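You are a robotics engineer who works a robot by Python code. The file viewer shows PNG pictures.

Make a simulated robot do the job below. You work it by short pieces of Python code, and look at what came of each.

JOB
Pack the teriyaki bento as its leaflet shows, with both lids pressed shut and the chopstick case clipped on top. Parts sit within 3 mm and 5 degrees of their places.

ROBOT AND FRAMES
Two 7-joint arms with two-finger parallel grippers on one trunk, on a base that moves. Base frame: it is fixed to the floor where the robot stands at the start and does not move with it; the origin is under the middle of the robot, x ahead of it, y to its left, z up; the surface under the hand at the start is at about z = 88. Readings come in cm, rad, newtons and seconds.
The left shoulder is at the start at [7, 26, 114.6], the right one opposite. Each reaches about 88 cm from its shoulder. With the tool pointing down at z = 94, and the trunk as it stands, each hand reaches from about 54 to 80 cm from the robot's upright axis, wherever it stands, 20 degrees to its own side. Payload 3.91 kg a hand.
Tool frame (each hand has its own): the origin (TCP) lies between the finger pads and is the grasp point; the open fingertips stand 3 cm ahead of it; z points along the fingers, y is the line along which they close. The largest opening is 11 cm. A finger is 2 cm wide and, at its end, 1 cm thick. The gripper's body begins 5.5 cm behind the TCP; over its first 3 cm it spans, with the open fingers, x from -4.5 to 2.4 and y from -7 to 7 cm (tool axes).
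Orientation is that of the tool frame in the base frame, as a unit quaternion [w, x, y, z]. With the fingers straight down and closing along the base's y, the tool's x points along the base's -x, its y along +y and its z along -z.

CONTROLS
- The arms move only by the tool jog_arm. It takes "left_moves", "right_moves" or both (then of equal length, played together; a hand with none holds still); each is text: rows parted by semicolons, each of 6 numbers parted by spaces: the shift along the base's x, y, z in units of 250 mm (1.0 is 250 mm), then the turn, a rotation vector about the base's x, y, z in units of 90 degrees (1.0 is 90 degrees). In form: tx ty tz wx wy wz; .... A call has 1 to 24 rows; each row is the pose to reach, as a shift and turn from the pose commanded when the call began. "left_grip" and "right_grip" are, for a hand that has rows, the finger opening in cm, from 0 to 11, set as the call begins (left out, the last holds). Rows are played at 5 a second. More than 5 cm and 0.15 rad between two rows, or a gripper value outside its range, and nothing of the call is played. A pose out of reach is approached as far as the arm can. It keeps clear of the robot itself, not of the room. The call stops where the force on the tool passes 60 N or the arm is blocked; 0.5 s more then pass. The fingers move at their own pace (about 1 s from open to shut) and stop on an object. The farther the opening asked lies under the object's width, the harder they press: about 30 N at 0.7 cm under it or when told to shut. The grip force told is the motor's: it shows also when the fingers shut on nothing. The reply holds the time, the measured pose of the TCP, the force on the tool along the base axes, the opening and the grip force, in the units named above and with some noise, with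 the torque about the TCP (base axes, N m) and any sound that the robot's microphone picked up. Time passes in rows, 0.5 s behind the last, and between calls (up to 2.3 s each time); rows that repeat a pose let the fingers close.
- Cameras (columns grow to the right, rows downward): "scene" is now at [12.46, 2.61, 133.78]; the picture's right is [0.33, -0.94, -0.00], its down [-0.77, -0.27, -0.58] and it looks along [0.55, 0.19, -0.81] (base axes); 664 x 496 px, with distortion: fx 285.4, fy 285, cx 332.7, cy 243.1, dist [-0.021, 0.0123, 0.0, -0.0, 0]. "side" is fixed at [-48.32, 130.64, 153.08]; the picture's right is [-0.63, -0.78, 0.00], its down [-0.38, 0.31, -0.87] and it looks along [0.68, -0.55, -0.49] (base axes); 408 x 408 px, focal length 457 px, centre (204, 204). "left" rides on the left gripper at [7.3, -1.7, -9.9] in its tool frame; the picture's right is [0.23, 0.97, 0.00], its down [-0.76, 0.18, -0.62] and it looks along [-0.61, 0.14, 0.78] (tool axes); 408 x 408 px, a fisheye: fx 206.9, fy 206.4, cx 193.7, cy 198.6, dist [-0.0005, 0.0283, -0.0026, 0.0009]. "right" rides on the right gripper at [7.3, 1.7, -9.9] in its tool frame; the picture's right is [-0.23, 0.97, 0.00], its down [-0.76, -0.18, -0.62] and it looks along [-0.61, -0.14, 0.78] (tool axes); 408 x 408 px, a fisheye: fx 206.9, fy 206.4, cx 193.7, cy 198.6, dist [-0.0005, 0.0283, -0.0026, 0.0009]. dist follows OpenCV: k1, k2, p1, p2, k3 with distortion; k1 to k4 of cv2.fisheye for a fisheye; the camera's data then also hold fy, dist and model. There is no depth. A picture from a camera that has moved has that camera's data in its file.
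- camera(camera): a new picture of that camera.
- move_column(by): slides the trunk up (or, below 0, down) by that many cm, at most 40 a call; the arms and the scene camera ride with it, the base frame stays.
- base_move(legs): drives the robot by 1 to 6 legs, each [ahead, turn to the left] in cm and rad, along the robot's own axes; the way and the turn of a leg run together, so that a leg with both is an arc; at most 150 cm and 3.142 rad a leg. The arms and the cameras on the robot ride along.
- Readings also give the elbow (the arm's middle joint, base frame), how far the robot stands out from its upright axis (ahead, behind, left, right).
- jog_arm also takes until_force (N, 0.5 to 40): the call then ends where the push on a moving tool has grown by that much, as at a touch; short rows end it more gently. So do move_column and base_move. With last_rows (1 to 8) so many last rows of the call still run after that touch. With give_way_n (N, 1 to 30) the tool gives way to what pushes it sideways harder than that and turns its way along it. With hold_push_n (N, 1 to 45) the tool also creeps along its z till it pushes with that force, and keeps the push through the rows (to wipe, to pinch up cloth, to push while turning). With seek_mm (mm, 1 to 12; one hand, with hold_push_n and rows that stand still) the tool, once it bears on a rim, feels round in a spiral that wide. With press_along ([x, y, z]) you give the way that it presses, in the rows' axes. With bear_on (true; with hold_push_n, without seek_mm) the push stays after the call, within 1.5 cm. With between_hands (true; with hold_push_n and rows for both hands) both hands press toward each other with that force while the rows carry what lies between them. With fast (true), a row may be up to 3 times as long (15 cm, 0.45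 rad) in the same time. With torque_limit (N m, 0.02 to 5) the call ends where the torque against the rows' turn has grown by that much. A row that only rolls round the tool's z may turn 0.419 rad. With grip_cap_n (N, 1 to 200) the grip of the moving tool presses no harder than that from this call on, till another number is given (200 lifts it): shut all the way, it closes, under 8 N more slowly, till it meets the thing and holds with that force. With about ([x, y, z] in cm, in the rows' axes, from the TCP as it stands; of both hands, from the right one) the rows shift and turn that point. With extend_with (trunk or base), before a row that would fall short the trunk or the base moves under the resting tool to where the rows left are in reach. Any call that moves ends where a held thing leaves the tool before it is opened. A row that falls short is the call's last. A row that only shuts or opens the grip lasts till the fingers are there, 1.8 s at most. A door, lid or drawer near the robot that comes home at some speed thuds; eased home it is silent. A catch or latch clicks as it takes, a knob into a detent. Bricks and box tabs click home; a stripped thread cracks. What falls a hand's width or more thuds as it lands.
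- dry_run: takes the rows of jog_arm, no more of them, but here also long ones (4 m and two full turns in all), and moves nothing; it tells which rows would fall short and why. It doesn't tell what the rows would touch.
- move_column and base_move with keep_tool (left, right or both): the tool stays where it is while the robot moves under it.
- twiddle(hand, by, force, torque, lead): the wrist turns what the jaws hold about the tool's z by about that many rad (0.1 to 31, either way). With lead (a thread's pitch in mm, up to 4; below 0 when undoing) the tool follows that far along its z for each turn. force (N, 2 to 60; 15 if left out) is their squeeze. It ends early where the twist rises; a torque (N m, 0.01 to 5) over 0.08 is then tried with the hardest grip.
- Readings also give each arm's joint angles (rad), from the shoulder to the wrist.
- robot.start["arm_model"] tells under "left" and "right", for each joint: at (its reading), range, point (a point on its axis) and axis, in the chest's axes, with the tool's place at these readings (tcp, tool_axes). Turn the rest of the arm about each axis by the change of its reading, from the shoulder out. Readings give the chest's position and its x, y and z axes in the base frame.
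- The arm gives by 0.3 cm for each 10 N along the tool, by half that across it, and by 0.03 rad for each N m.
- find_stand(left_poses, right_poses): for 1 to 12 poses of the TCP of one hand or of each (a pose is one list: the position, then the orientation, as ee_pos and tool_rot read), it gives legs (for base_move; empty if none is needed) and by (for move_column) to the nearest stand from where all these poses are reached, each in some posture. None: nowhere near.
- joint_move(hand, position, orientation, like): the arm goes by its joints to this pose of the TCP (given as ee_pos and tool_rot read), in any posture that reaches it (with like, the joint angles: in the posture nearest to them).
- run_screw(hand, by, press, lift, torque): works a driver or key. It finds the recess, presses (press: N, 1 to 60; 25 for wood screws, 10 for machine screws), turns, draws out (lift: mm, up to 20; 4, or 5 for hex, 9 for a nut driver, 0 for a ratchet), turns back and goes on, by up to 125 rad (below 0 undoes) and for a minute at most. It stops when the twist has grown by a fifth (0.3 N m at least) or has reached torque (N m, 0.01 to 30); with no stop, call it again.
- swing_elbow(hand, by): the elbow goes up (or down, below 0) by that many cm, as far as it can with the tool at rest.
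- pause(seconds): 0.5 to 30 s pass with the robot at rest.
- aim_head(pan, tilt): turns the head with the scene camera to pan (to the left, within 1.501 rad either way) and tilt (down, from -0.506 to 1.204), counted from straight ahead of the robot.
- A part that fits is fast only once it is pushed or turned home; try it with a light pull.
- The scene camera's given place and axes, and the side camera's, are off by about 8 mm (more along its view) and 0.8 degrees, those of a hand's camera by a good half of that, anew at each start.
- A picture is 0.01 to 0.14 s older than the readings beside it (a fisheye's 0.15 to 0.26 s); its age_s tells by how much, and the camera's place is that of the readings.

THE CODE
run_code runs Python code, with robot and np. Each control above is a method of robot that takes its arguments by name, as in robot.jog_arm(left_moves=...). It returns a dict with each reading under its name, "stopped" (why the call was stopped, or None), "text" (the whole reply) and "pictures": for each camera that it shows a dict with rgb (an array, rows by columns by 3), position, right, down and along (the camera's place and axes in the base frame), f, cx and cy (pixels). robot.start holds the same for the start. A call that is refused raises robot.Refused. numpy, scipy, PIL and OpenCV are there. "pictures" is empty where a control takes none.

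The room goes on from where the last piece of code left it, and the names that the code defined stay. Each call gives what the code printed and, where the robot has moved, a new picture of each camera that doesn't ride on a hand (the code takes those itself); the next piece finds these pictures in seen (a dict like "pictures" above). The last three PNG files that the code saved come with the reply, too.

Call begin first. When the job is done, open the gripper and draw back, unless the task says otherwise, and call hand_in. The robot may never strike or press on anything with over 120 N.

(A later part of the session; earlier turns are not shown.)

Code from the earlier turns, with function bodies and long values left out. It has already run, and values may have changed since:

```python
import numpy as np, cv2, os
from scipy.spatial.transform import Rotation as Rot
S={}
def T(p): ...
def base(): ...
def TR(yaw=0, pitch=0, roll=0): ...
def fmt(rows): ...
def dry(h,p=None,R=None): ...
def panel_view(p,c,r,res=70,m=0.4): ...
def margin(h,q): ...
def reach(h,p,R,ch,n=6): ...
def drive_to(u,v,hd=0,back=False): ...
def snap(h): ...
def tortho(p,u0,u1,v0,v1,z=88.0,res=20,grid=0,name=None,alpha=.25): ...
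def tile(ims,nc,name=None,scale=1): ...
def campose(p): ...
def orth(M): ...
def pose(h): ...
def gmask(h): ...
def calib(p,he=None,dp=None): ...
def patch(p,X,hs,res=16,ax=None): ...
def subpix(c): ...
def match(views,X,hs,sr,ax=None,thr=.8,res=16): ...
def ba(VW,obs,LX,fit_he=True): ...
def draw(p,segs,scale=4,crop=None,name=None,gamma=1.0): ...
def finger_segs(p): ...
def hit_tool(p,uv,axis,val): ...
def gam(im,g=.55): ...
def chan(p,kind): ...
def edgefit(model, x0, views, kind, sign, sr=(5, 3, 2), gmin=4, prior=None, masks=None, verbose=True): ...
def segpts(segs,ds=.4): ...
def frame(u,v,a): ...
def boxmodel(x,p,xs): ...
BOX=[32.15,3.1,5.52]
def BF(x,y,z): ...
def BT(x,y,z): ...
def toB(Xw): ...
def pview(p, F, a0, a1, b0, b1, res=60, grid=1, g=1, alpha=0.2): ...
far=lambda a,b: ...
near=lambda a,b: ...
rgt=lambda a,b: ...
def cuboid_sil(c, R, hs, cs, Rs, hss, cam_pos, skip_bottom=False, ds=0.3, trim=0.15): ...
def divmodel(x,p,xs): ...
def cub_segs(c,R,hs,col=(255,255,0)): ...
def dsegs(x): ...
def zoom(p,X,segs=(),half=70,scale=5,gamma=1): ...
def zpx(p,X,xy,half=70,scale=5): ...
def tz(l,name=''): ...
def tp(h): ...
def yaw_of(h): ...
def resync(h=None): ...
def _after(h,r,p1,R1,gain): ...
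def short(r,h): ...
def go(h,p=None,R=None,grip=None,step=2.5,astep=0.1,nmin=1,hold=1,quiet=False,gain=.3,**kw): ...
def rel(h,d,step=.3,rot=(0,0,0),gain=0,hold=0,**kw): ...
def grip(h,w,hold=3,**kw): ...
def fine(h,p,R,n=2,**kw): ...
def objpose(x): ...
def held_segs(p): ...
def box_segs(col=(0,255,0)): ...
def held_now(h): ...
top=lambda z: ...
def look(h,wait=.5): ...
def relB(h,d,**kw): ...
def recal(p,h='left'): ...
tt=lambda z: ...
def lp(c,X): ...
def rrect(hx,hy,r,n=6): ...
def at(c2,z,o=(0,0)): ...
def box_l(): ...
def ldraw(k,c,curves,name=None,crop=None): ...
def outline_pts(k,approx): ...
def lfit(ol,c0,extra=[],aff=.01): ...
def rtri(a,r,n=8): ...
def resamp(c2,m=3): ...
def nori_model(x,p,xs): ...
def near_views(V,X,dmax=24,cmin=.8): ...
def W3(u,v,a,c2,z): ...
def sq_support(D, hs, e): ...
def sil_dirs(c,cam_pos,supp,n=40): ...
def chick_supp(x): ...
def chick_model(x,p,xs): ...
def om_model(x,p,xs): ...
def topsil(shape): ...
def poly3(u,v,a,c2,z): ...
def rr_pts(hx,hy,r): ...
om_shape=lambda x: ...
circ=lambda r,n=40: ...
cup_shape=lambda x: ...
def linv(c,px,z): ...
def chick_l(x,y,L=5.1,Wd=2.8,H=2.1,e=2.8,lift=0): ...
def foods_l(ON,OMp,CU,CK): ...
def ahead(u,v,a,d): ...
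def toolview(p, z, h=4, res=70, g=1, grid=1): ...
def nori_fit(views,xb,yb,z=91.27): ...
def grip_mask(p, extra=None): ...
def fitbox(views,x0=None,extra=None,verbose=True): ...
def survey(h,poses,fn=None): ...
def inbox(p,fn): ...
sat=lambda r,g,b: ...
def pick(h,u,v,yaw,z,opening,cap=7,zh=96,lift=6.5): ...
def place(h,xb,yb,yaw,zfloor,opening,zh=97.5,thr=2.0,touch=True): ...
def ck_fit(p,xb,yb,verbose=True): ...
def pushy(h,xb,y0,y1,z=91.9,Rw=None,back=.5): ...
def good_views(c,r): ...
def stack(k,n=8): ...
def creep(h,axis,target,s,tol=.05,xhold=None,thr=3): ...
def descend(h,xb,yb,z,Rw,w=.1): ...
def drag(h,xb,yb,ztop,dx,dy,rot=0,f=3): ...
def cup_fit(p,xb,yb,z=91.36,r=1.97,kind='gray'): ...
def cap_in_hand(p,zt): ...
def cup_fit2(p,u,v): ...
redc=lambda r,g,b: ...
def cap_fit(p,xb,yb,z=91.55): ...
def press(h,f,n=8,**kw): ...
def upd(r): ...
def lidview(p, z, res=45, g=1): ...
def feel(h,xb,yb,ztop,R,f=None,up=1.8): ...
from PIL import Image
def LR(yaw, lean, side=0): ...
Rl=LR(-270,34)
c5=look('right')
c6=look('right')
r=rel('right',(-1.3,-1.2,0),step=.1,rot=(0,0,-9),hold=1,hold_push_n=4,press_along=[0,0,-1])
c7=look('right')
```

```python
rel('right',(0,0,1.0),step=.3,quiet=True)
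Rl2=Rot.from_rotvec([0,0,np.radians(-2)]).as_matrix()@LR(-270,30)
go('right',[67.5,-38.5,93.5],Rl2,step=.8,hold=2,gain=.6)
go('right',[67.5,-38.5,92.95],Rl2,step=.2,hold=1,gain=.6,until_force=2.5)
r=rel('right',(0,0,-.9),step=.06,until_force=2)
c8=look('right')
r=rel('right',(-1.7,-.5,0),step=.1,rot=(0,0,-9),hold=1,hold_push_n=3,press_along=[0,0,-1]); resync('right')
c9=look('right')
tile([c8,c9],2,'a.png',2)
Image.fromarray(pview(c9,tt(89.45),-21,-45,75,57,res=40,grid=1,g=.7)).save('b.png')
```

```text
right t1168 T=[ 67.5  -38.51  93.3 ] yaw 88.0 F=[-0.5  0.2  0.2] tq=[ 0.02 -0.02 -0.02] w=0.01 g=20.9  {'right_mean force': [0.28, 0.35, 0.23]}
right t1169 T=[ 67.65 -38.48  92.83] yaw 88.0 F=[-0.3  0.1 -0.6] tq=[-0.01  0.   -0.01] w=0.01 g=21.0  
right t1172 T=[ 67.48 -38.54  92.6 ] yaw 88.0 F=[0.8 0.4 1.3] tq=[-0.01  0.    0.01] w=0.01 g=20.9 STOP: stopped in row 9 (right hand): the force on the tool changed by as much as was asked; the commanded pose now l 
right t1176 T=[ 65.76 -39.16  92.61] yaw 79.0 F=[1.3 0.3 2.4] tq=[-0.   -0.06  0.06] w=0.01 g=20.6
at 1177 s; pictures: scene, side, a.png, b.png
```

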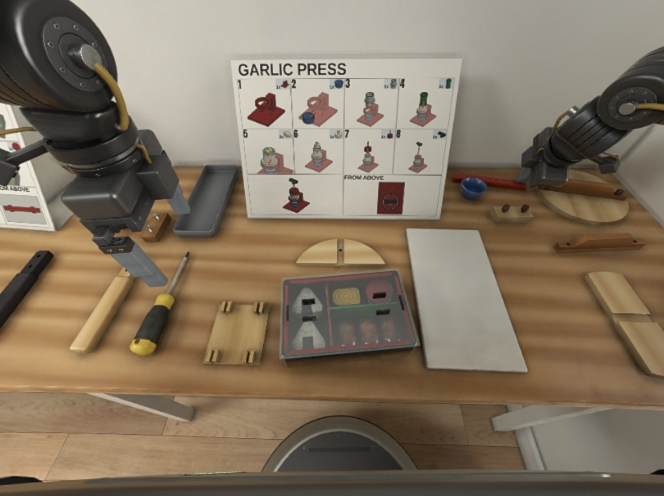

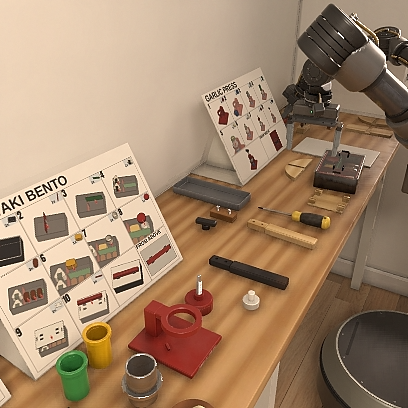

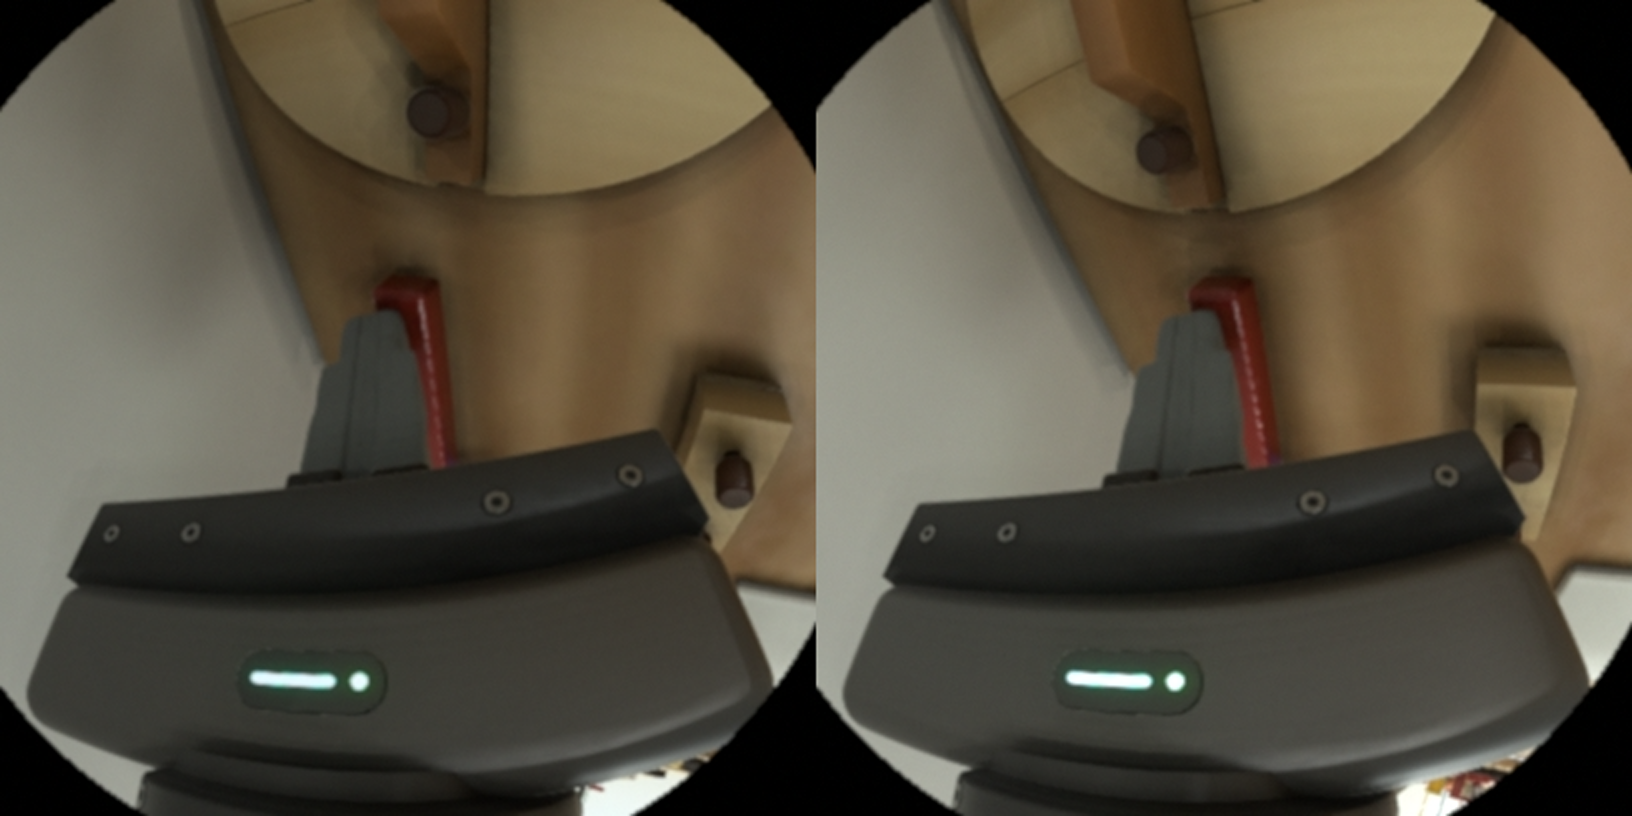

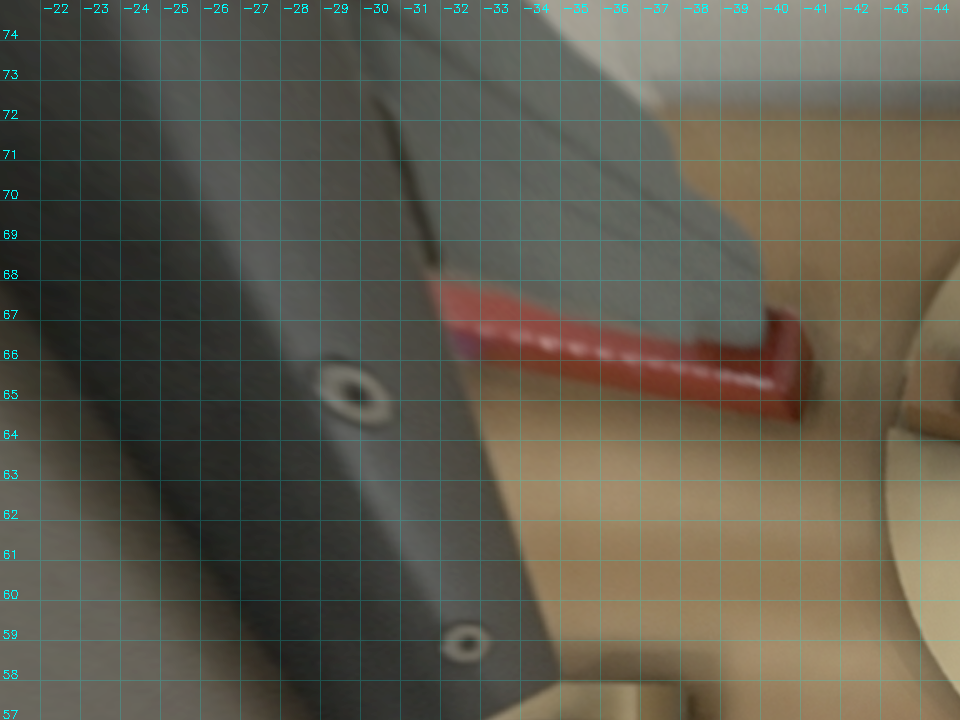

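```python
r=rel('right',(-1.8,-.1,0),step=.1,rot=(0,0,-10),hold=1,hold_push_n=3,press_along=[0,0,-1]); resync('right')
rel('right',(0,0,1.5),step=.3,quiet=True)
Rv=lambda a,l: Rot.from_rotvec([0,0,np.radians(a)]).as_matrix()@LR(-270,l)
go('right',[63,-34,99],Rv(-18,18),step=1,hold=2,grip=9)
c10=look('right')
tile([c10],1,'a.png',2.5)
Image.fromarray(pview(c10,tt(89.5),-21,-45,75,57,res=40,grid=1,g=.7)).save('b.png')
```

```text
right t1181 T=[ 64.   -39.16  92.61] yaw 68.8 F=[0.2 0.6 2.6] tq=[ 0.03 -0.04  0.03] w=0.01 g=20.2  
right t1184 T=[ 62.91 -33.9   98.89] yaw 72.1 F=[-0.8  0.4  1.3] tq=[-0.   -0.01  0.01] w=9.00 g=0.0  {'right_mean force': [-0.1, 0.21, 0.27]}
at 1185 s; pictures: scene, side, a.png, b.png
```

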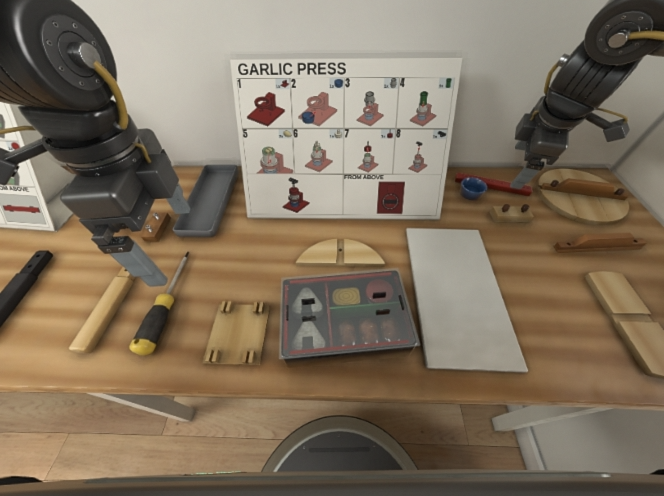

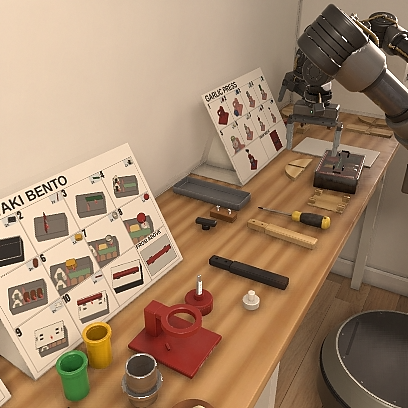

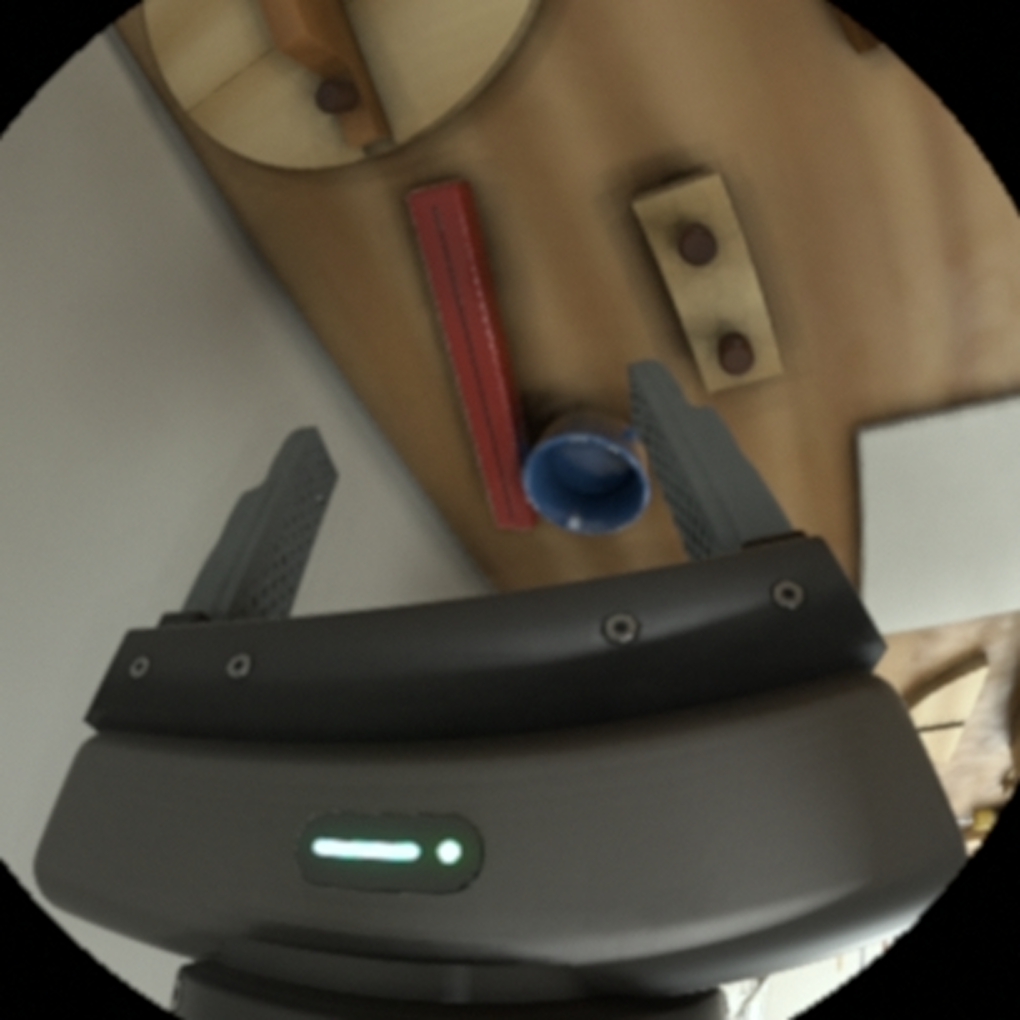

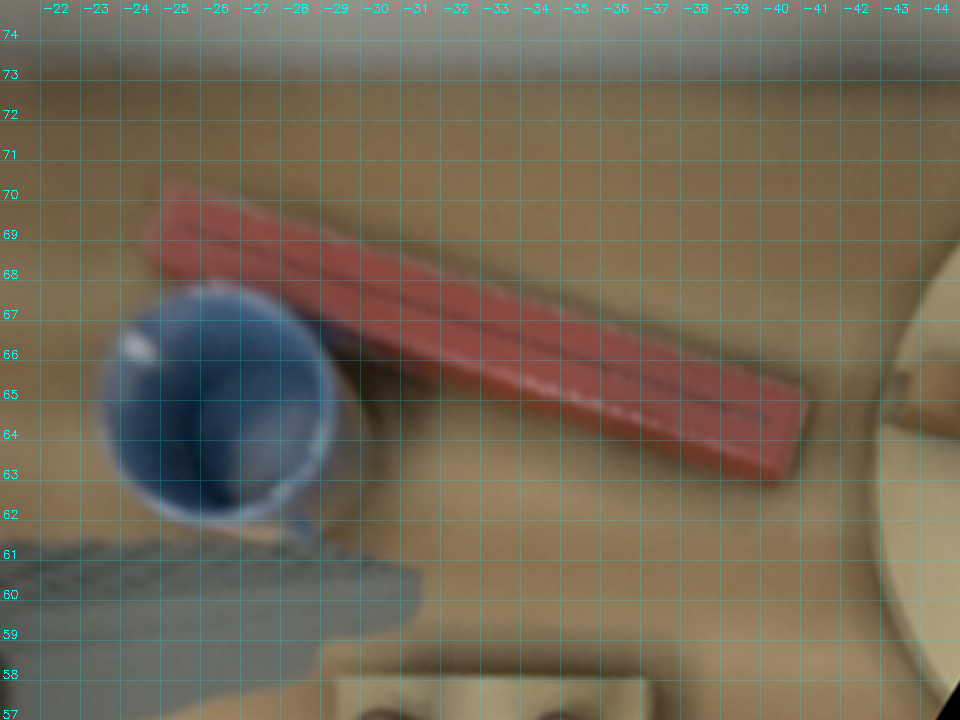

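```python
Rg=Rv(-18,4)
print(dry('right',[66.7,-32.85,91.4],Rg))
go('right',[65,-33,97],Rg,step=.8,hold=2,grip=4.2)
r=go('right',[66.65,-32.85,94],Rg,step=.4,hold=2,gain=.6,until_force=3)
c11=look('right')
tile([c11],1,'a.png',2.5)
Image.fromarray(pview(c11,tt(89.5),-21,-45,75,57,res=40,grid=1,g=.7)).save('b.png')
```

```text
every row is in reach
right t1186 T=[ 64.85 -33.14  97.03] yaw 72.0 F=[ 0.4 -0.5 -0.1] tq=[ 0.02 -0.06  0.  ] w=4.25 g=0.0  {'right_mean force': [0.15, 0.11, 0.08]}
right t1189 T=[ 66.62 -32.9   93.98] yaw 72.0 F=[-0.6 -0.2  0.4] tq=[0.01 0.02 0.02] w=4.25 g=0.1  {'right_mean force': [0.24, -0.04, 0.3]}
at 1189 s; pictures: scene, side, a.png, b.png
```

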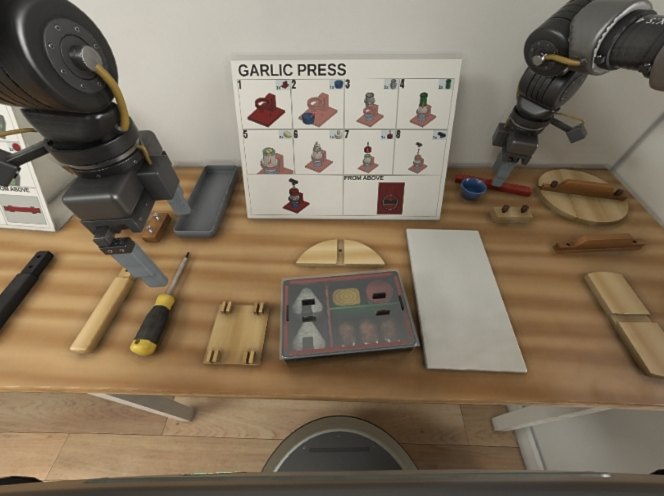

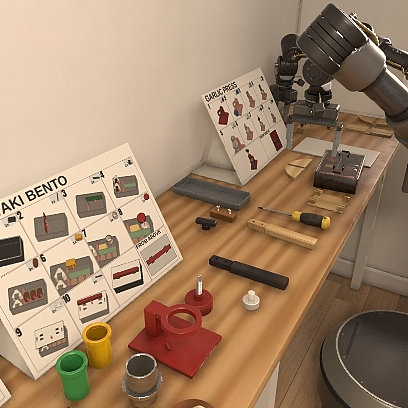

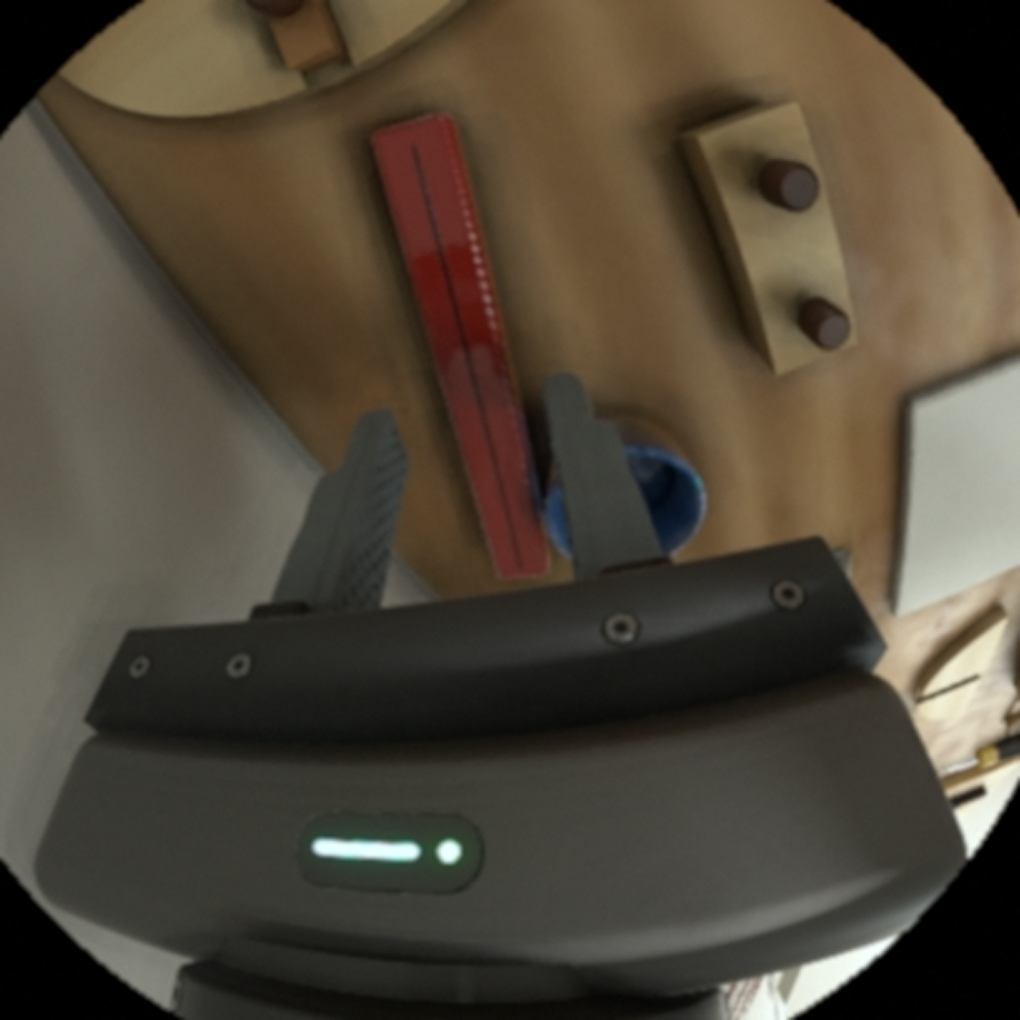

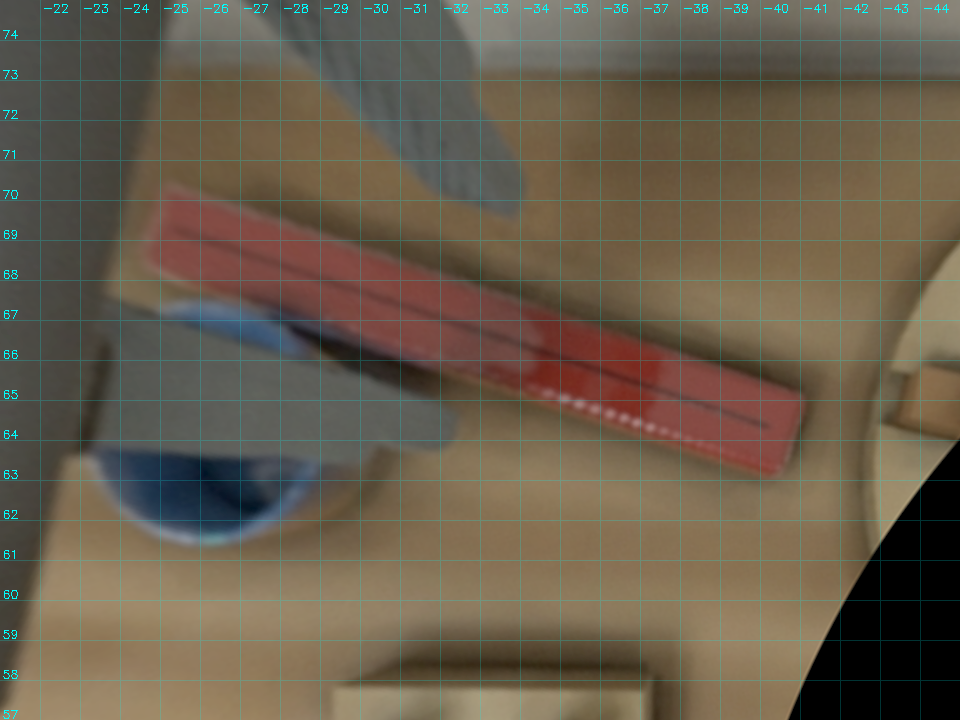

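```python
Rg=Rv(-18.2,3.5)
r=go('right',[66.55,-32.8,92.0],Rg,step=.3,hold=1,gain=.6,until_force=3)
if not r['stopped']:
    r=go('right',[66.55,-32.8,91.42],Rg,step=.15,hold=2,gain=.5,until_force=3)
if not r['stopped']:
    grip('right',0,hold=10,grip_cap_n=20)
    pg=pose('right'); c12=look('right')
    rel('right',(0,0,1.0),step=.25)
    rel('right',(0,0,4.5),step=.6,hold=1,until_force=4)
c13=look('right')
tile([c12,c13],2,'a.png',2)
```

```text
right t1191 T=[ 66.47 -32.69  91.96] yaw 71.9 F=[-0.4  1.1  0.3] tq=[-0.    0.02  0.01] w=4.25 g=0.0  
right t1192 T=[ 66.47 -32.78  91.33] yaw 72.0 F=[-0.  -0.1  0.1] tq=[ 0.01 -0.01  0.01] w=4.25 g=0.1  {'right_mean force': [0.46, -0.49, -0.22]}
right t1196 T=[ 66.6  -32.84  91.27] yaw 72.0 F=[ 0.2  0.  -0.6] tq=[0.   0.03 0.01] w=2.12 g=17.1  {'right_mean force': [-0.13, -0.11, 0.51]}
right t1198 T=[ 66.57 -32.72  92.37] yaw 72.0 F=[-0.  -0.5  0.4] tq=[-0.02 -0.02 -0.03] w=2.12 g=18.1  
right t1200 T=[ 66.47 -32.97  96.92] yaw 71.9 F=[ 0.1 -0.3 -0.2] tq=[ 0.02  0.   -0.01] w=2.12 g=17.9
at 1200 s; pictures: scene, side, a.png
```

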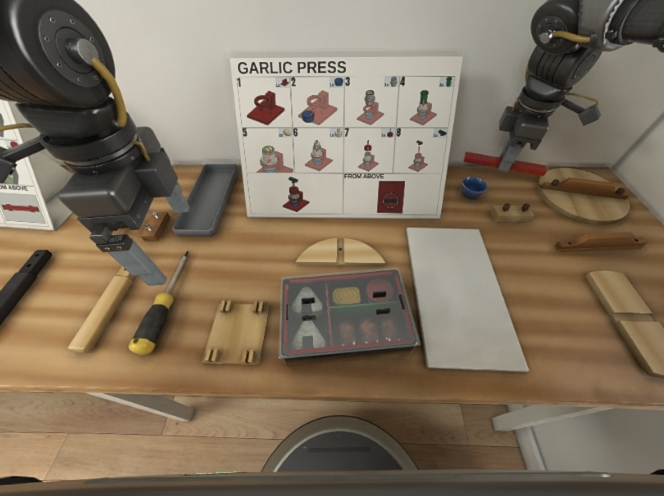

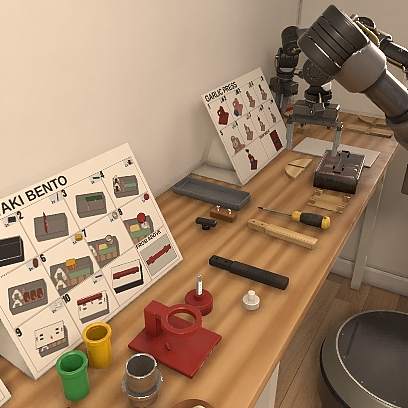

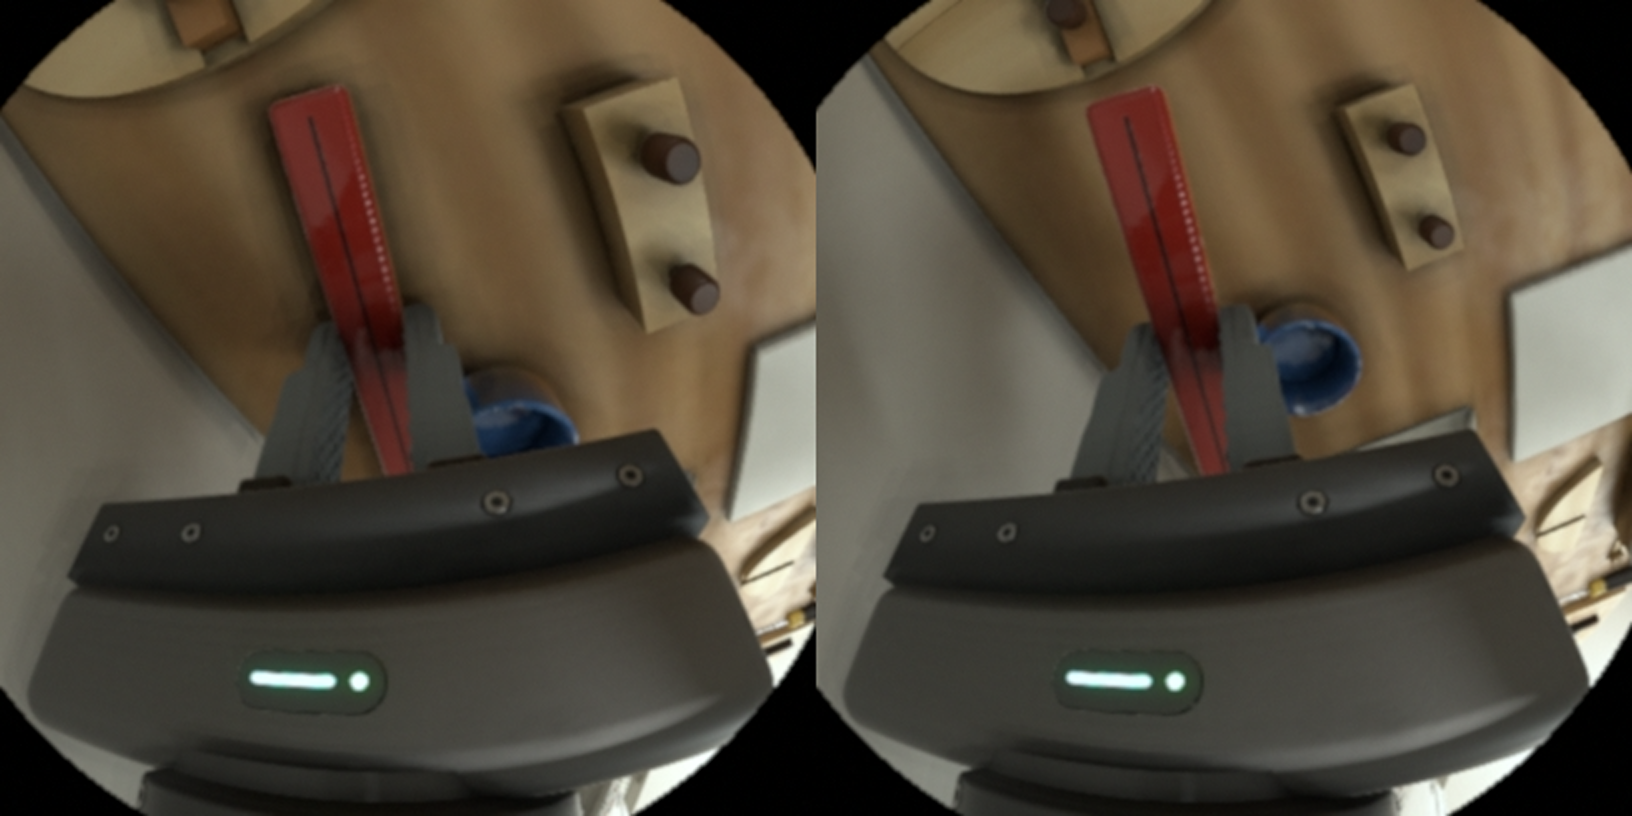

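```python
go('right',[58,-34,100],Rv(-12,0),step=1.5,quiet=True)
go('right',[44,-28,102],TR(-268),step=2,quiet=True)
Rb=TR(BOX[2]-270)
print(dry('right',BT(0,0,97),Rb))
go('right',BT(0,-10,102),Rb,step=2,quiet=True)
go('right',BT(0.05,0,100.5),Rb,step=1.2,hold=2,gain=.6)
c14=look('right')
tile([c14],1,'a.png',2.5)
print(toB(pose('right')[0]))
Image.fromarray(toolview(c14,1.77,h=10,res=50,g=.7)).save('b.png')
```

```text
every row is in reach
right t1210 T=[ 32.18   2.85 100.44] yaw 95.9 F=[-0.4  1.   0.5] tq=[-0.01 -0.02 -0.06] w=2.12 g=17.5  {'right_mean force': [0.17, 0.01, -0.47]}
[9.33649694e-02 1.88274447e-02 1.00437745e+02]
at 1211 s; pictures: scene, side, a.png, b.png
```

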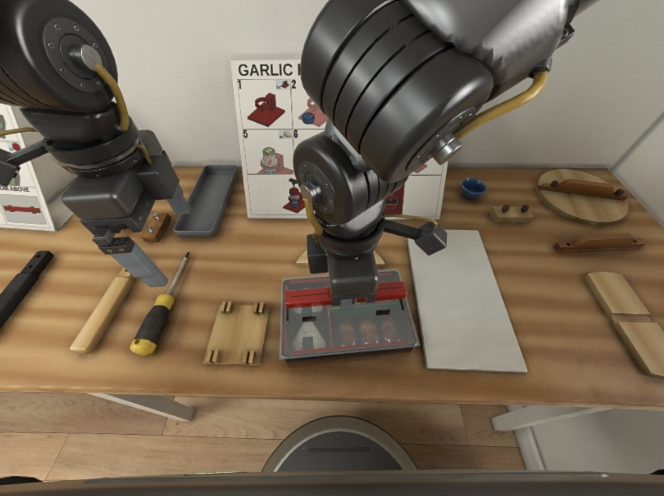

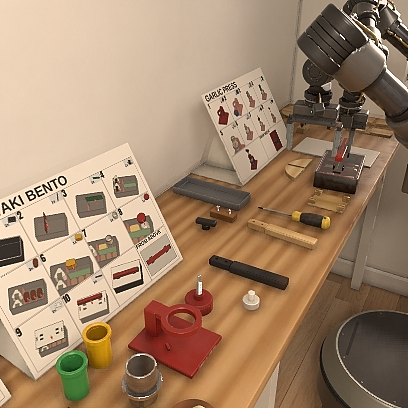

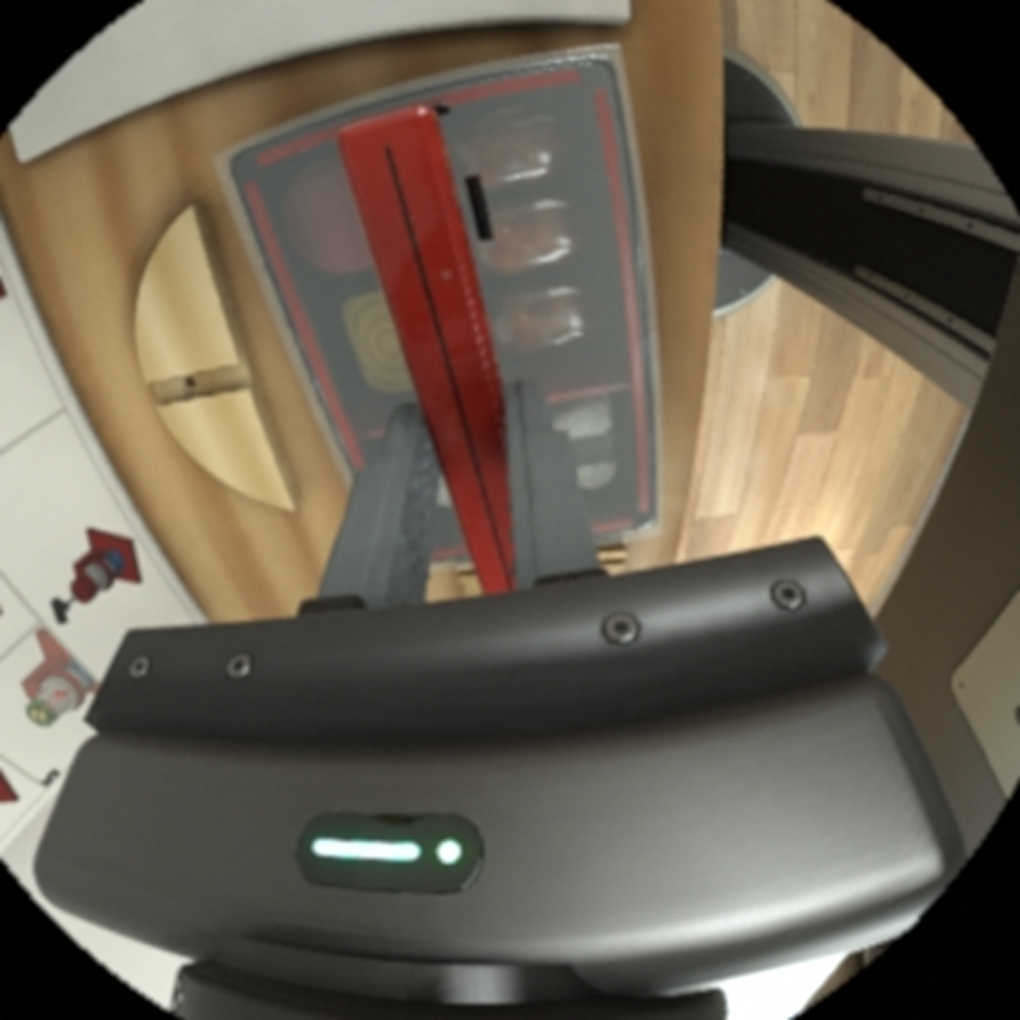

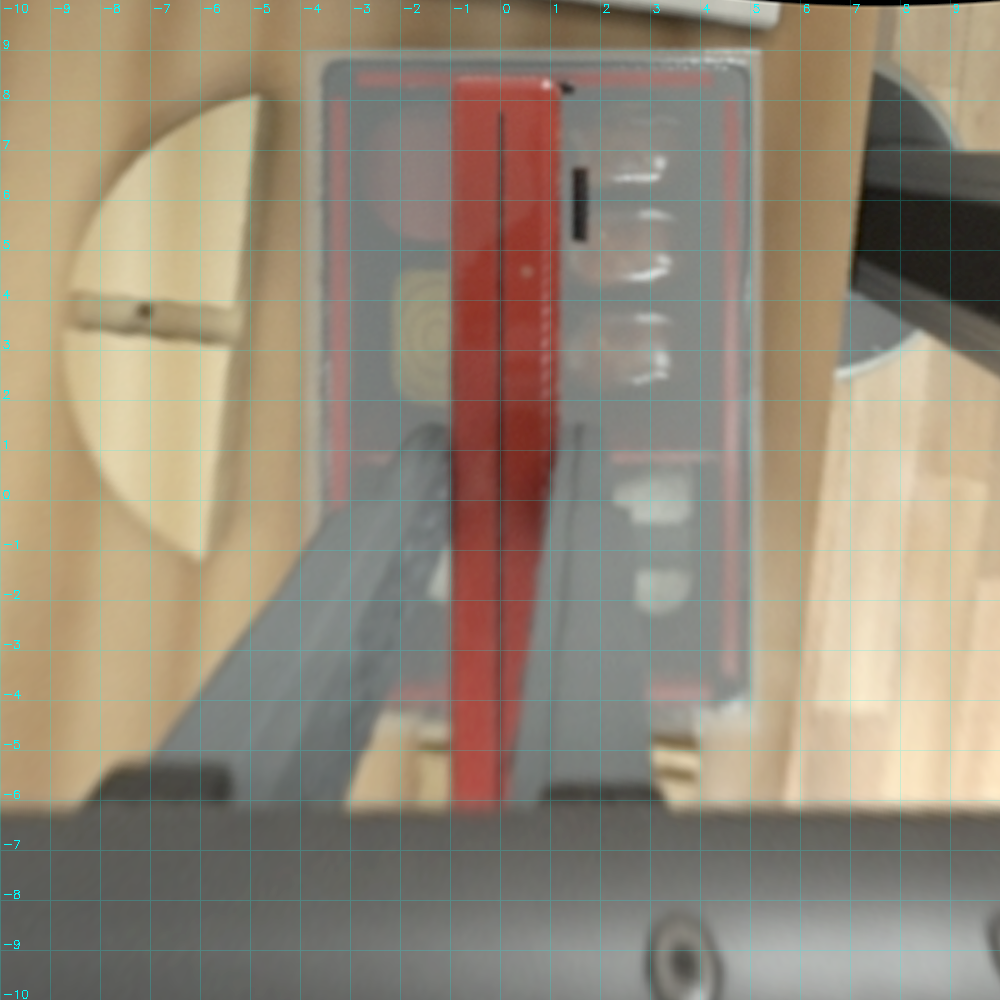

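```python
go('right',BT(0.06,0,98.5),Rb,step=.4,hold=2,gain=.6,until_force=3)
c15=look('right')
Rlf=Rot.from_rotvec(BF(1,0,0)-BF(0,0,0)).as_rotvec()
Rleft=Rot.from_rotvec((BF(1,0,0)-BF(0,0,0))*np.radians(-25)).as_matrix()@TR(BOX[2]-90)
print(T(Rleft[:,2]))
print(dry('left',BT(0,17,98),Rleft))
go('left',BT(0,22,101),Rleft,step=2,quiet=True)
go('left',BT(0,17,98),Rleft,step=1,hold=1)
l1=look('left')
tile([c15,l1],2,'a.png',2)
print(toB(pose('right')[0]),toB(l1['position']))
tile([pview(c15,top(94.6),10.5,-10.5,3,-3,res=80,g=.8),pview(l1,top(94.6),10.5,-10.5,3,-3,res=80,g=.8)],1,'b.png');
```

```text
right t1212 T=[32.24  2.82 98.61] yaw 95.9 F=[ 0.8 -1.3 -0.4] tq=[ 0.02 -0.02 -0.02] w=2.12 g=17.8  {'right_mean force': [0.02, -0.28, -0.22]}
[ 0.04396909 -0.42032477 -0.90630779]
left hand would fall short: row 2, 3 (row 2: joint 4 at its end (1 is at the shoulder); short by 2.8 cm and 0.087 rad; the last pose is in reach with the trunk moved by -15.0 cm; with extend_with the robot looks for a place from which the rows are in reach)
  >> left hand out of reach, approached as far as the arm can : row 3 (row 3: joint 4 at its end (1 is at the shoulder); short by 1.5 cm and 0.07 rad)
FELL SHORT [3.29 0.51 3.68] 14.6
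left t1214 T=[ 33.1   25.22 104.68] yaw -84.2 F=[0.  0.9 0.4] tq=[-0.04 -0.   -0.01] w=11.00 g=0.0 STOP: fell short {'left hand out of reach, approached as far as the arm can': 'row 3 (row 3: joint 4 at its end (1 is at the shoulder); short by 1.5 cm and 0.07 rad)'}
  >> left hand out of reach, approached as far as the arm can : row 2 (row 2: joint 3, 4 at its end (1 is at the shoulder); short by 0.8 cm and 0.035 rad)
FELL SHORT [2.46 4.78 6.12] 13.0
left t1215 T=[ 32.78  24.52 104.12] yaw -84.1 F=[0.2 0.5 0.1] tq=[0.02 0.   0.01] w=11.00 g=0.1 STOP: fell short {'left hand out of reach, approached as far as the arm can': 'row 2 (row 2: joint 3, 4 at its end (1 is at the shoulder); short by 0.8 cm and 0.035 rad)'}
[ 1.01331004e-01 -8.55135993e-02  9.85398456e+01] [  1.23787322  30.92332319 112.93512341]
at 1215 s; pictures: scene, side, a.png, b.png
```

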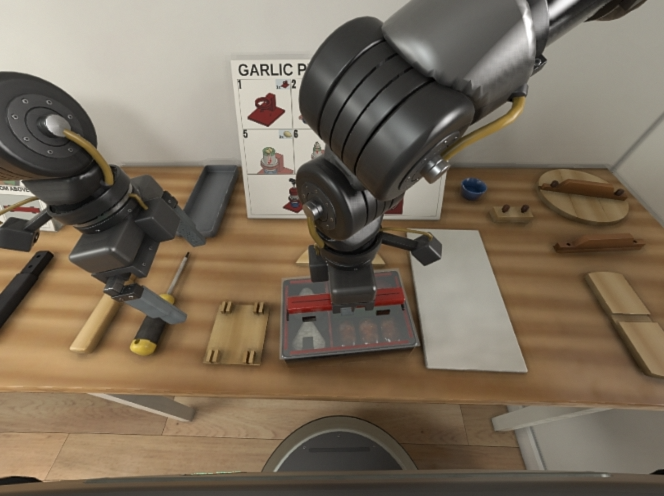

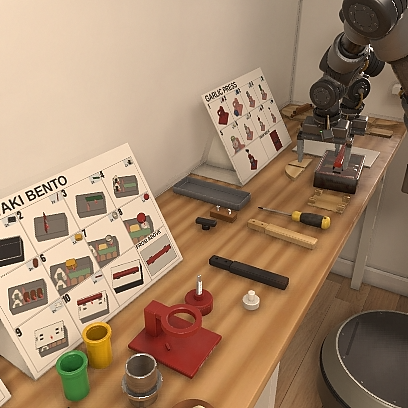

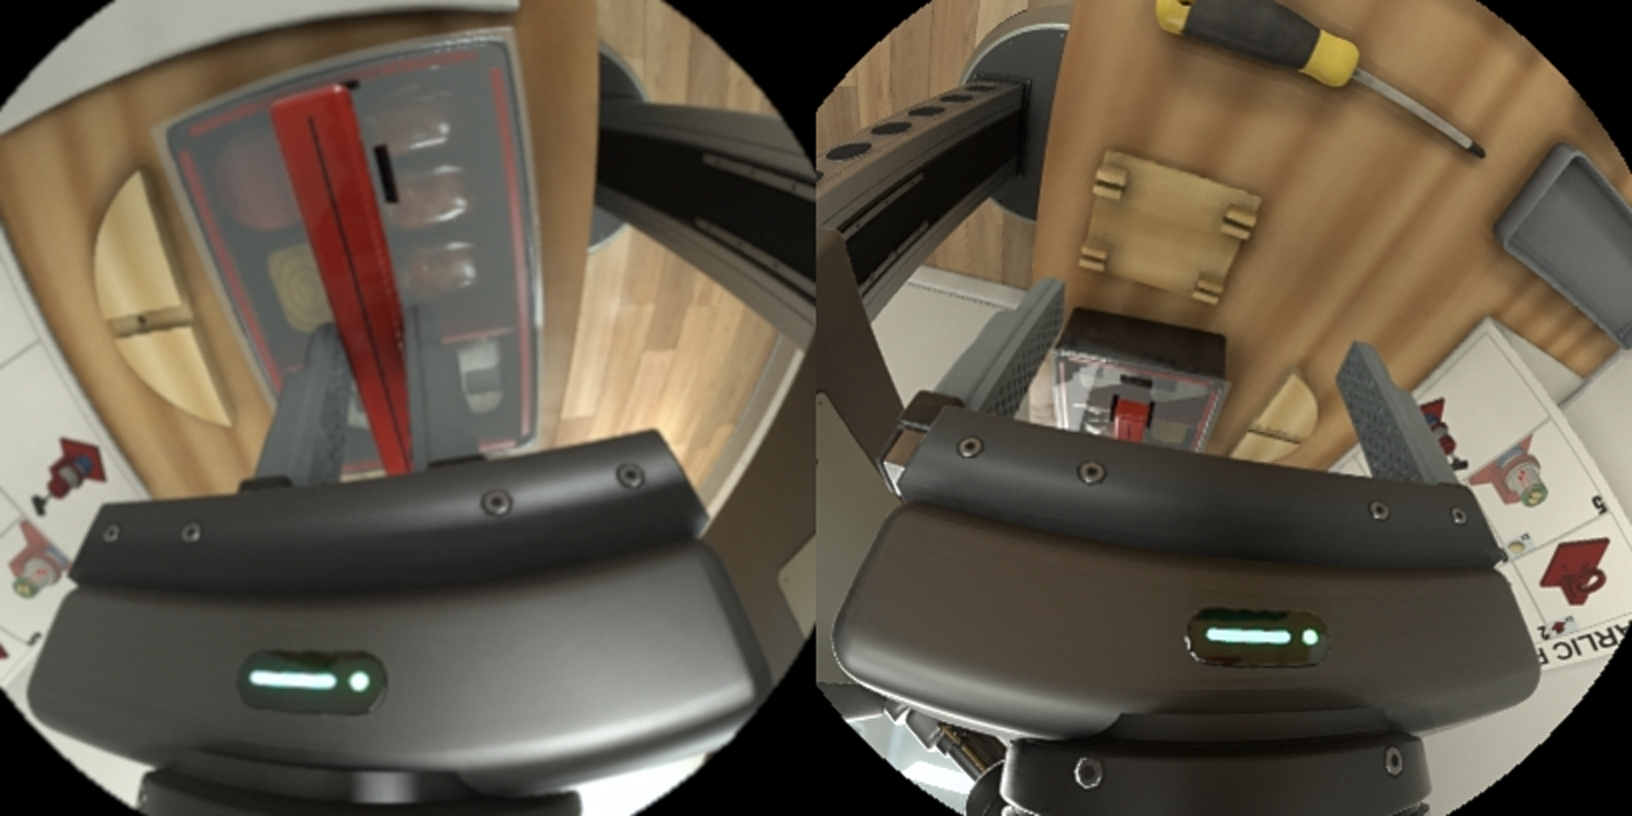

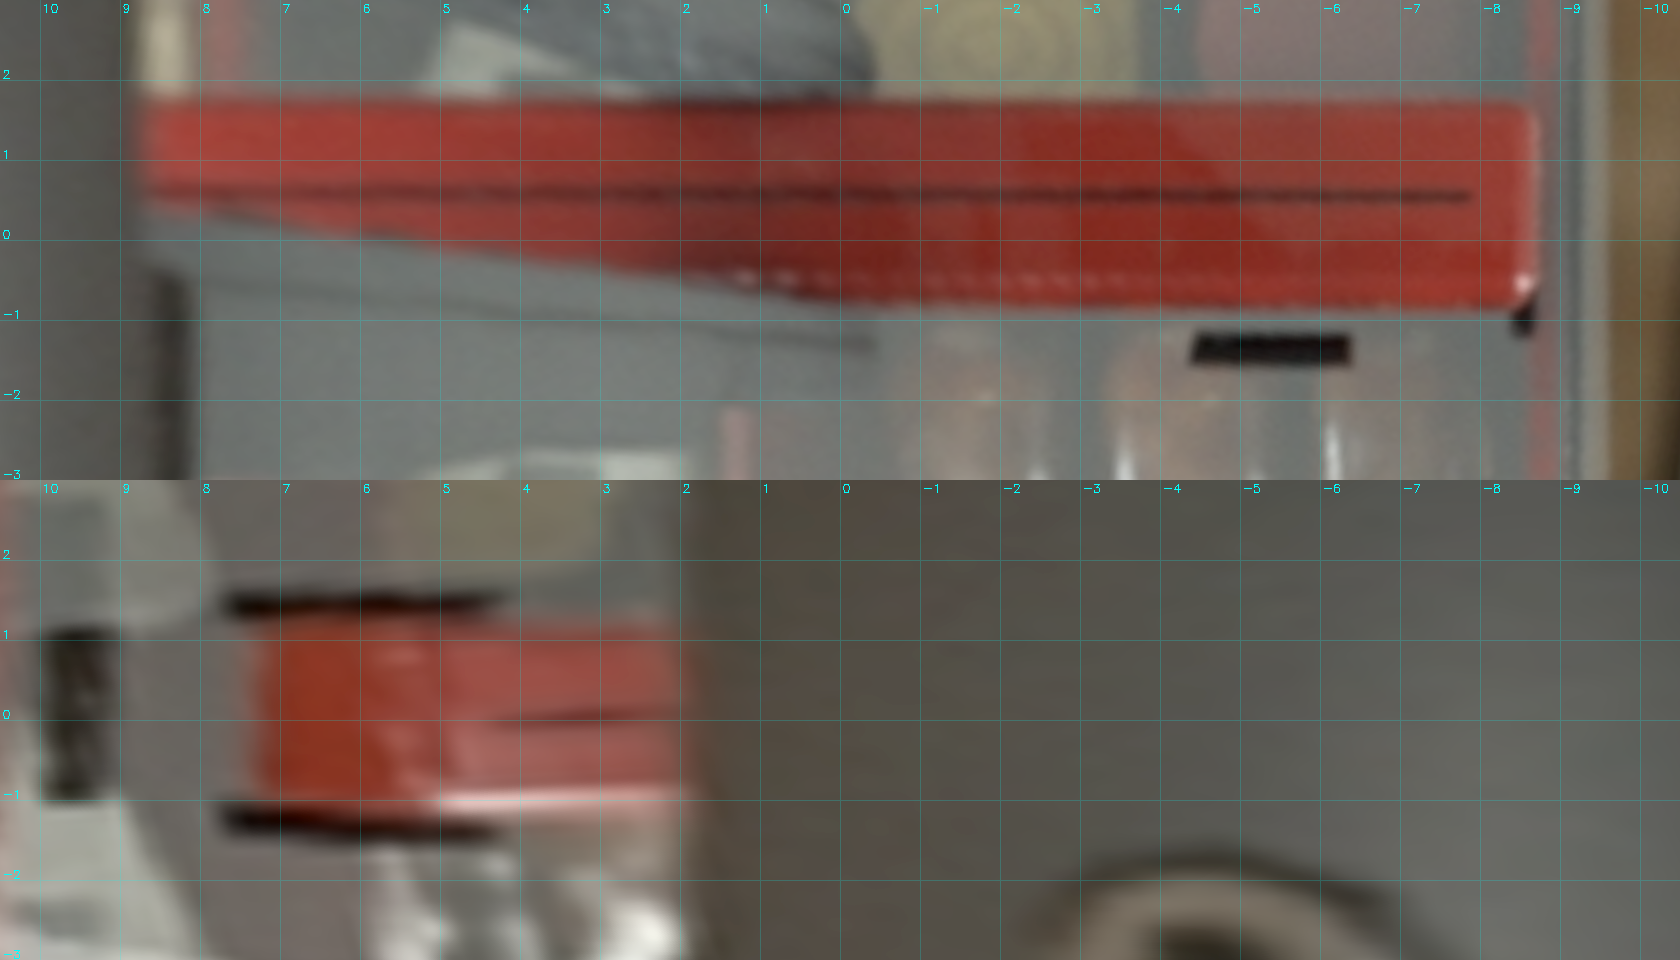

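```python
go('left',BT(0,20,103),TR(BOX[2]-90),step=1,quiet=True)
print(dry('left',BT(0,16,99),TR(BOX[2]-90)))
go('left',BT(0,16,99),TR(BOX[2]-90),step=.8,hold=1)
go('right',BT(-0.02,0,98.1),Rb,step=.15,hold=3,gain=.6,until_force=3)
c16=look('right'); l2=look('left')
tile([c16,l2],2,'a.png',2)
print(toB(pose('right')[0]),toB(c16['position']),toB(l2['position']))
tile([pview(c16,top(94.6),10.5,-10.5,3,-3,res=80,g=.8),pview(l2,top(94.6),10.5,-10.5,3,-3,res=80,g=.8)],1,'b.png');
```

```text
>> left hand out of reach, approached as far as the arm can : row 1 (row 1: joint 3, 4 at its end (1 is at the shoulder); short by 0.6 cm and 0.035 rad)
FELL SHORT [2.65 1.79 1.01] 11.3
left t1216 T=[ 32.66  24.51 104.01] yaw -84.1 F=[-0.3  0.  -0.2] tq=[-0.02 -0.03 -0.01] w=11.00 g=0.2 STOP: fell short {'left hand out of reach, approached as far as the arm can': 'row 1 (row 1: joint 3, 4 at its end (1 is at the shoulder); short by 0.6 cm and 0.035 rad)'}
left hand would fall short: row 1, 2 (row 1: joint 3, 4 at its end (1 is at the shoulder); short by 2.9 cm and 0.07 rad; the last pose is in reach with the trunk moved by -5.0 cm; with extend_with the robot looks for a place from which the rows are in reach)
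  >> left hand out of reach, approached as far as the arm can : row 2 (row 2: joint 3, 4 at its end (1 is at the shoulder); short by 0.8 cm and 0.017 rad)
FELL SHORT [1.8  5.1  4.49] 9.6
left t1217 T=[ 32.23  23.84 103.49] yaw -83.9 F=[ 0.5 -0.2  0.4] tq=[ 0.01 -0.   -0.03] w=11.00 g=0.0 STOP: fell short {'left hand out of reach, approached as far as the arm can': 'row 2 (row 2: joint 3, 4 at its end (1 is at the shoulder); short by 0.8 cm and 0.017 rad)'}
right t1218 T=[31.97  2.87 98.16] yaw 95.9 F=[-0.1  0.7 -0.2] tq=[-0.02 -0.02  0.02] w=2.12 g=17.7  {'right_mean force': [-0.02, 0.25, -0.36]}
[-1.19231648e-01  4.88847924e-02  9.81536149e+01] [ -2.26206307  -7.11117702 108.11467055] [  0.78238688  29.87882929 112.72384638]
at 1220 s; pictures: scene, side, a.png, b.png
```

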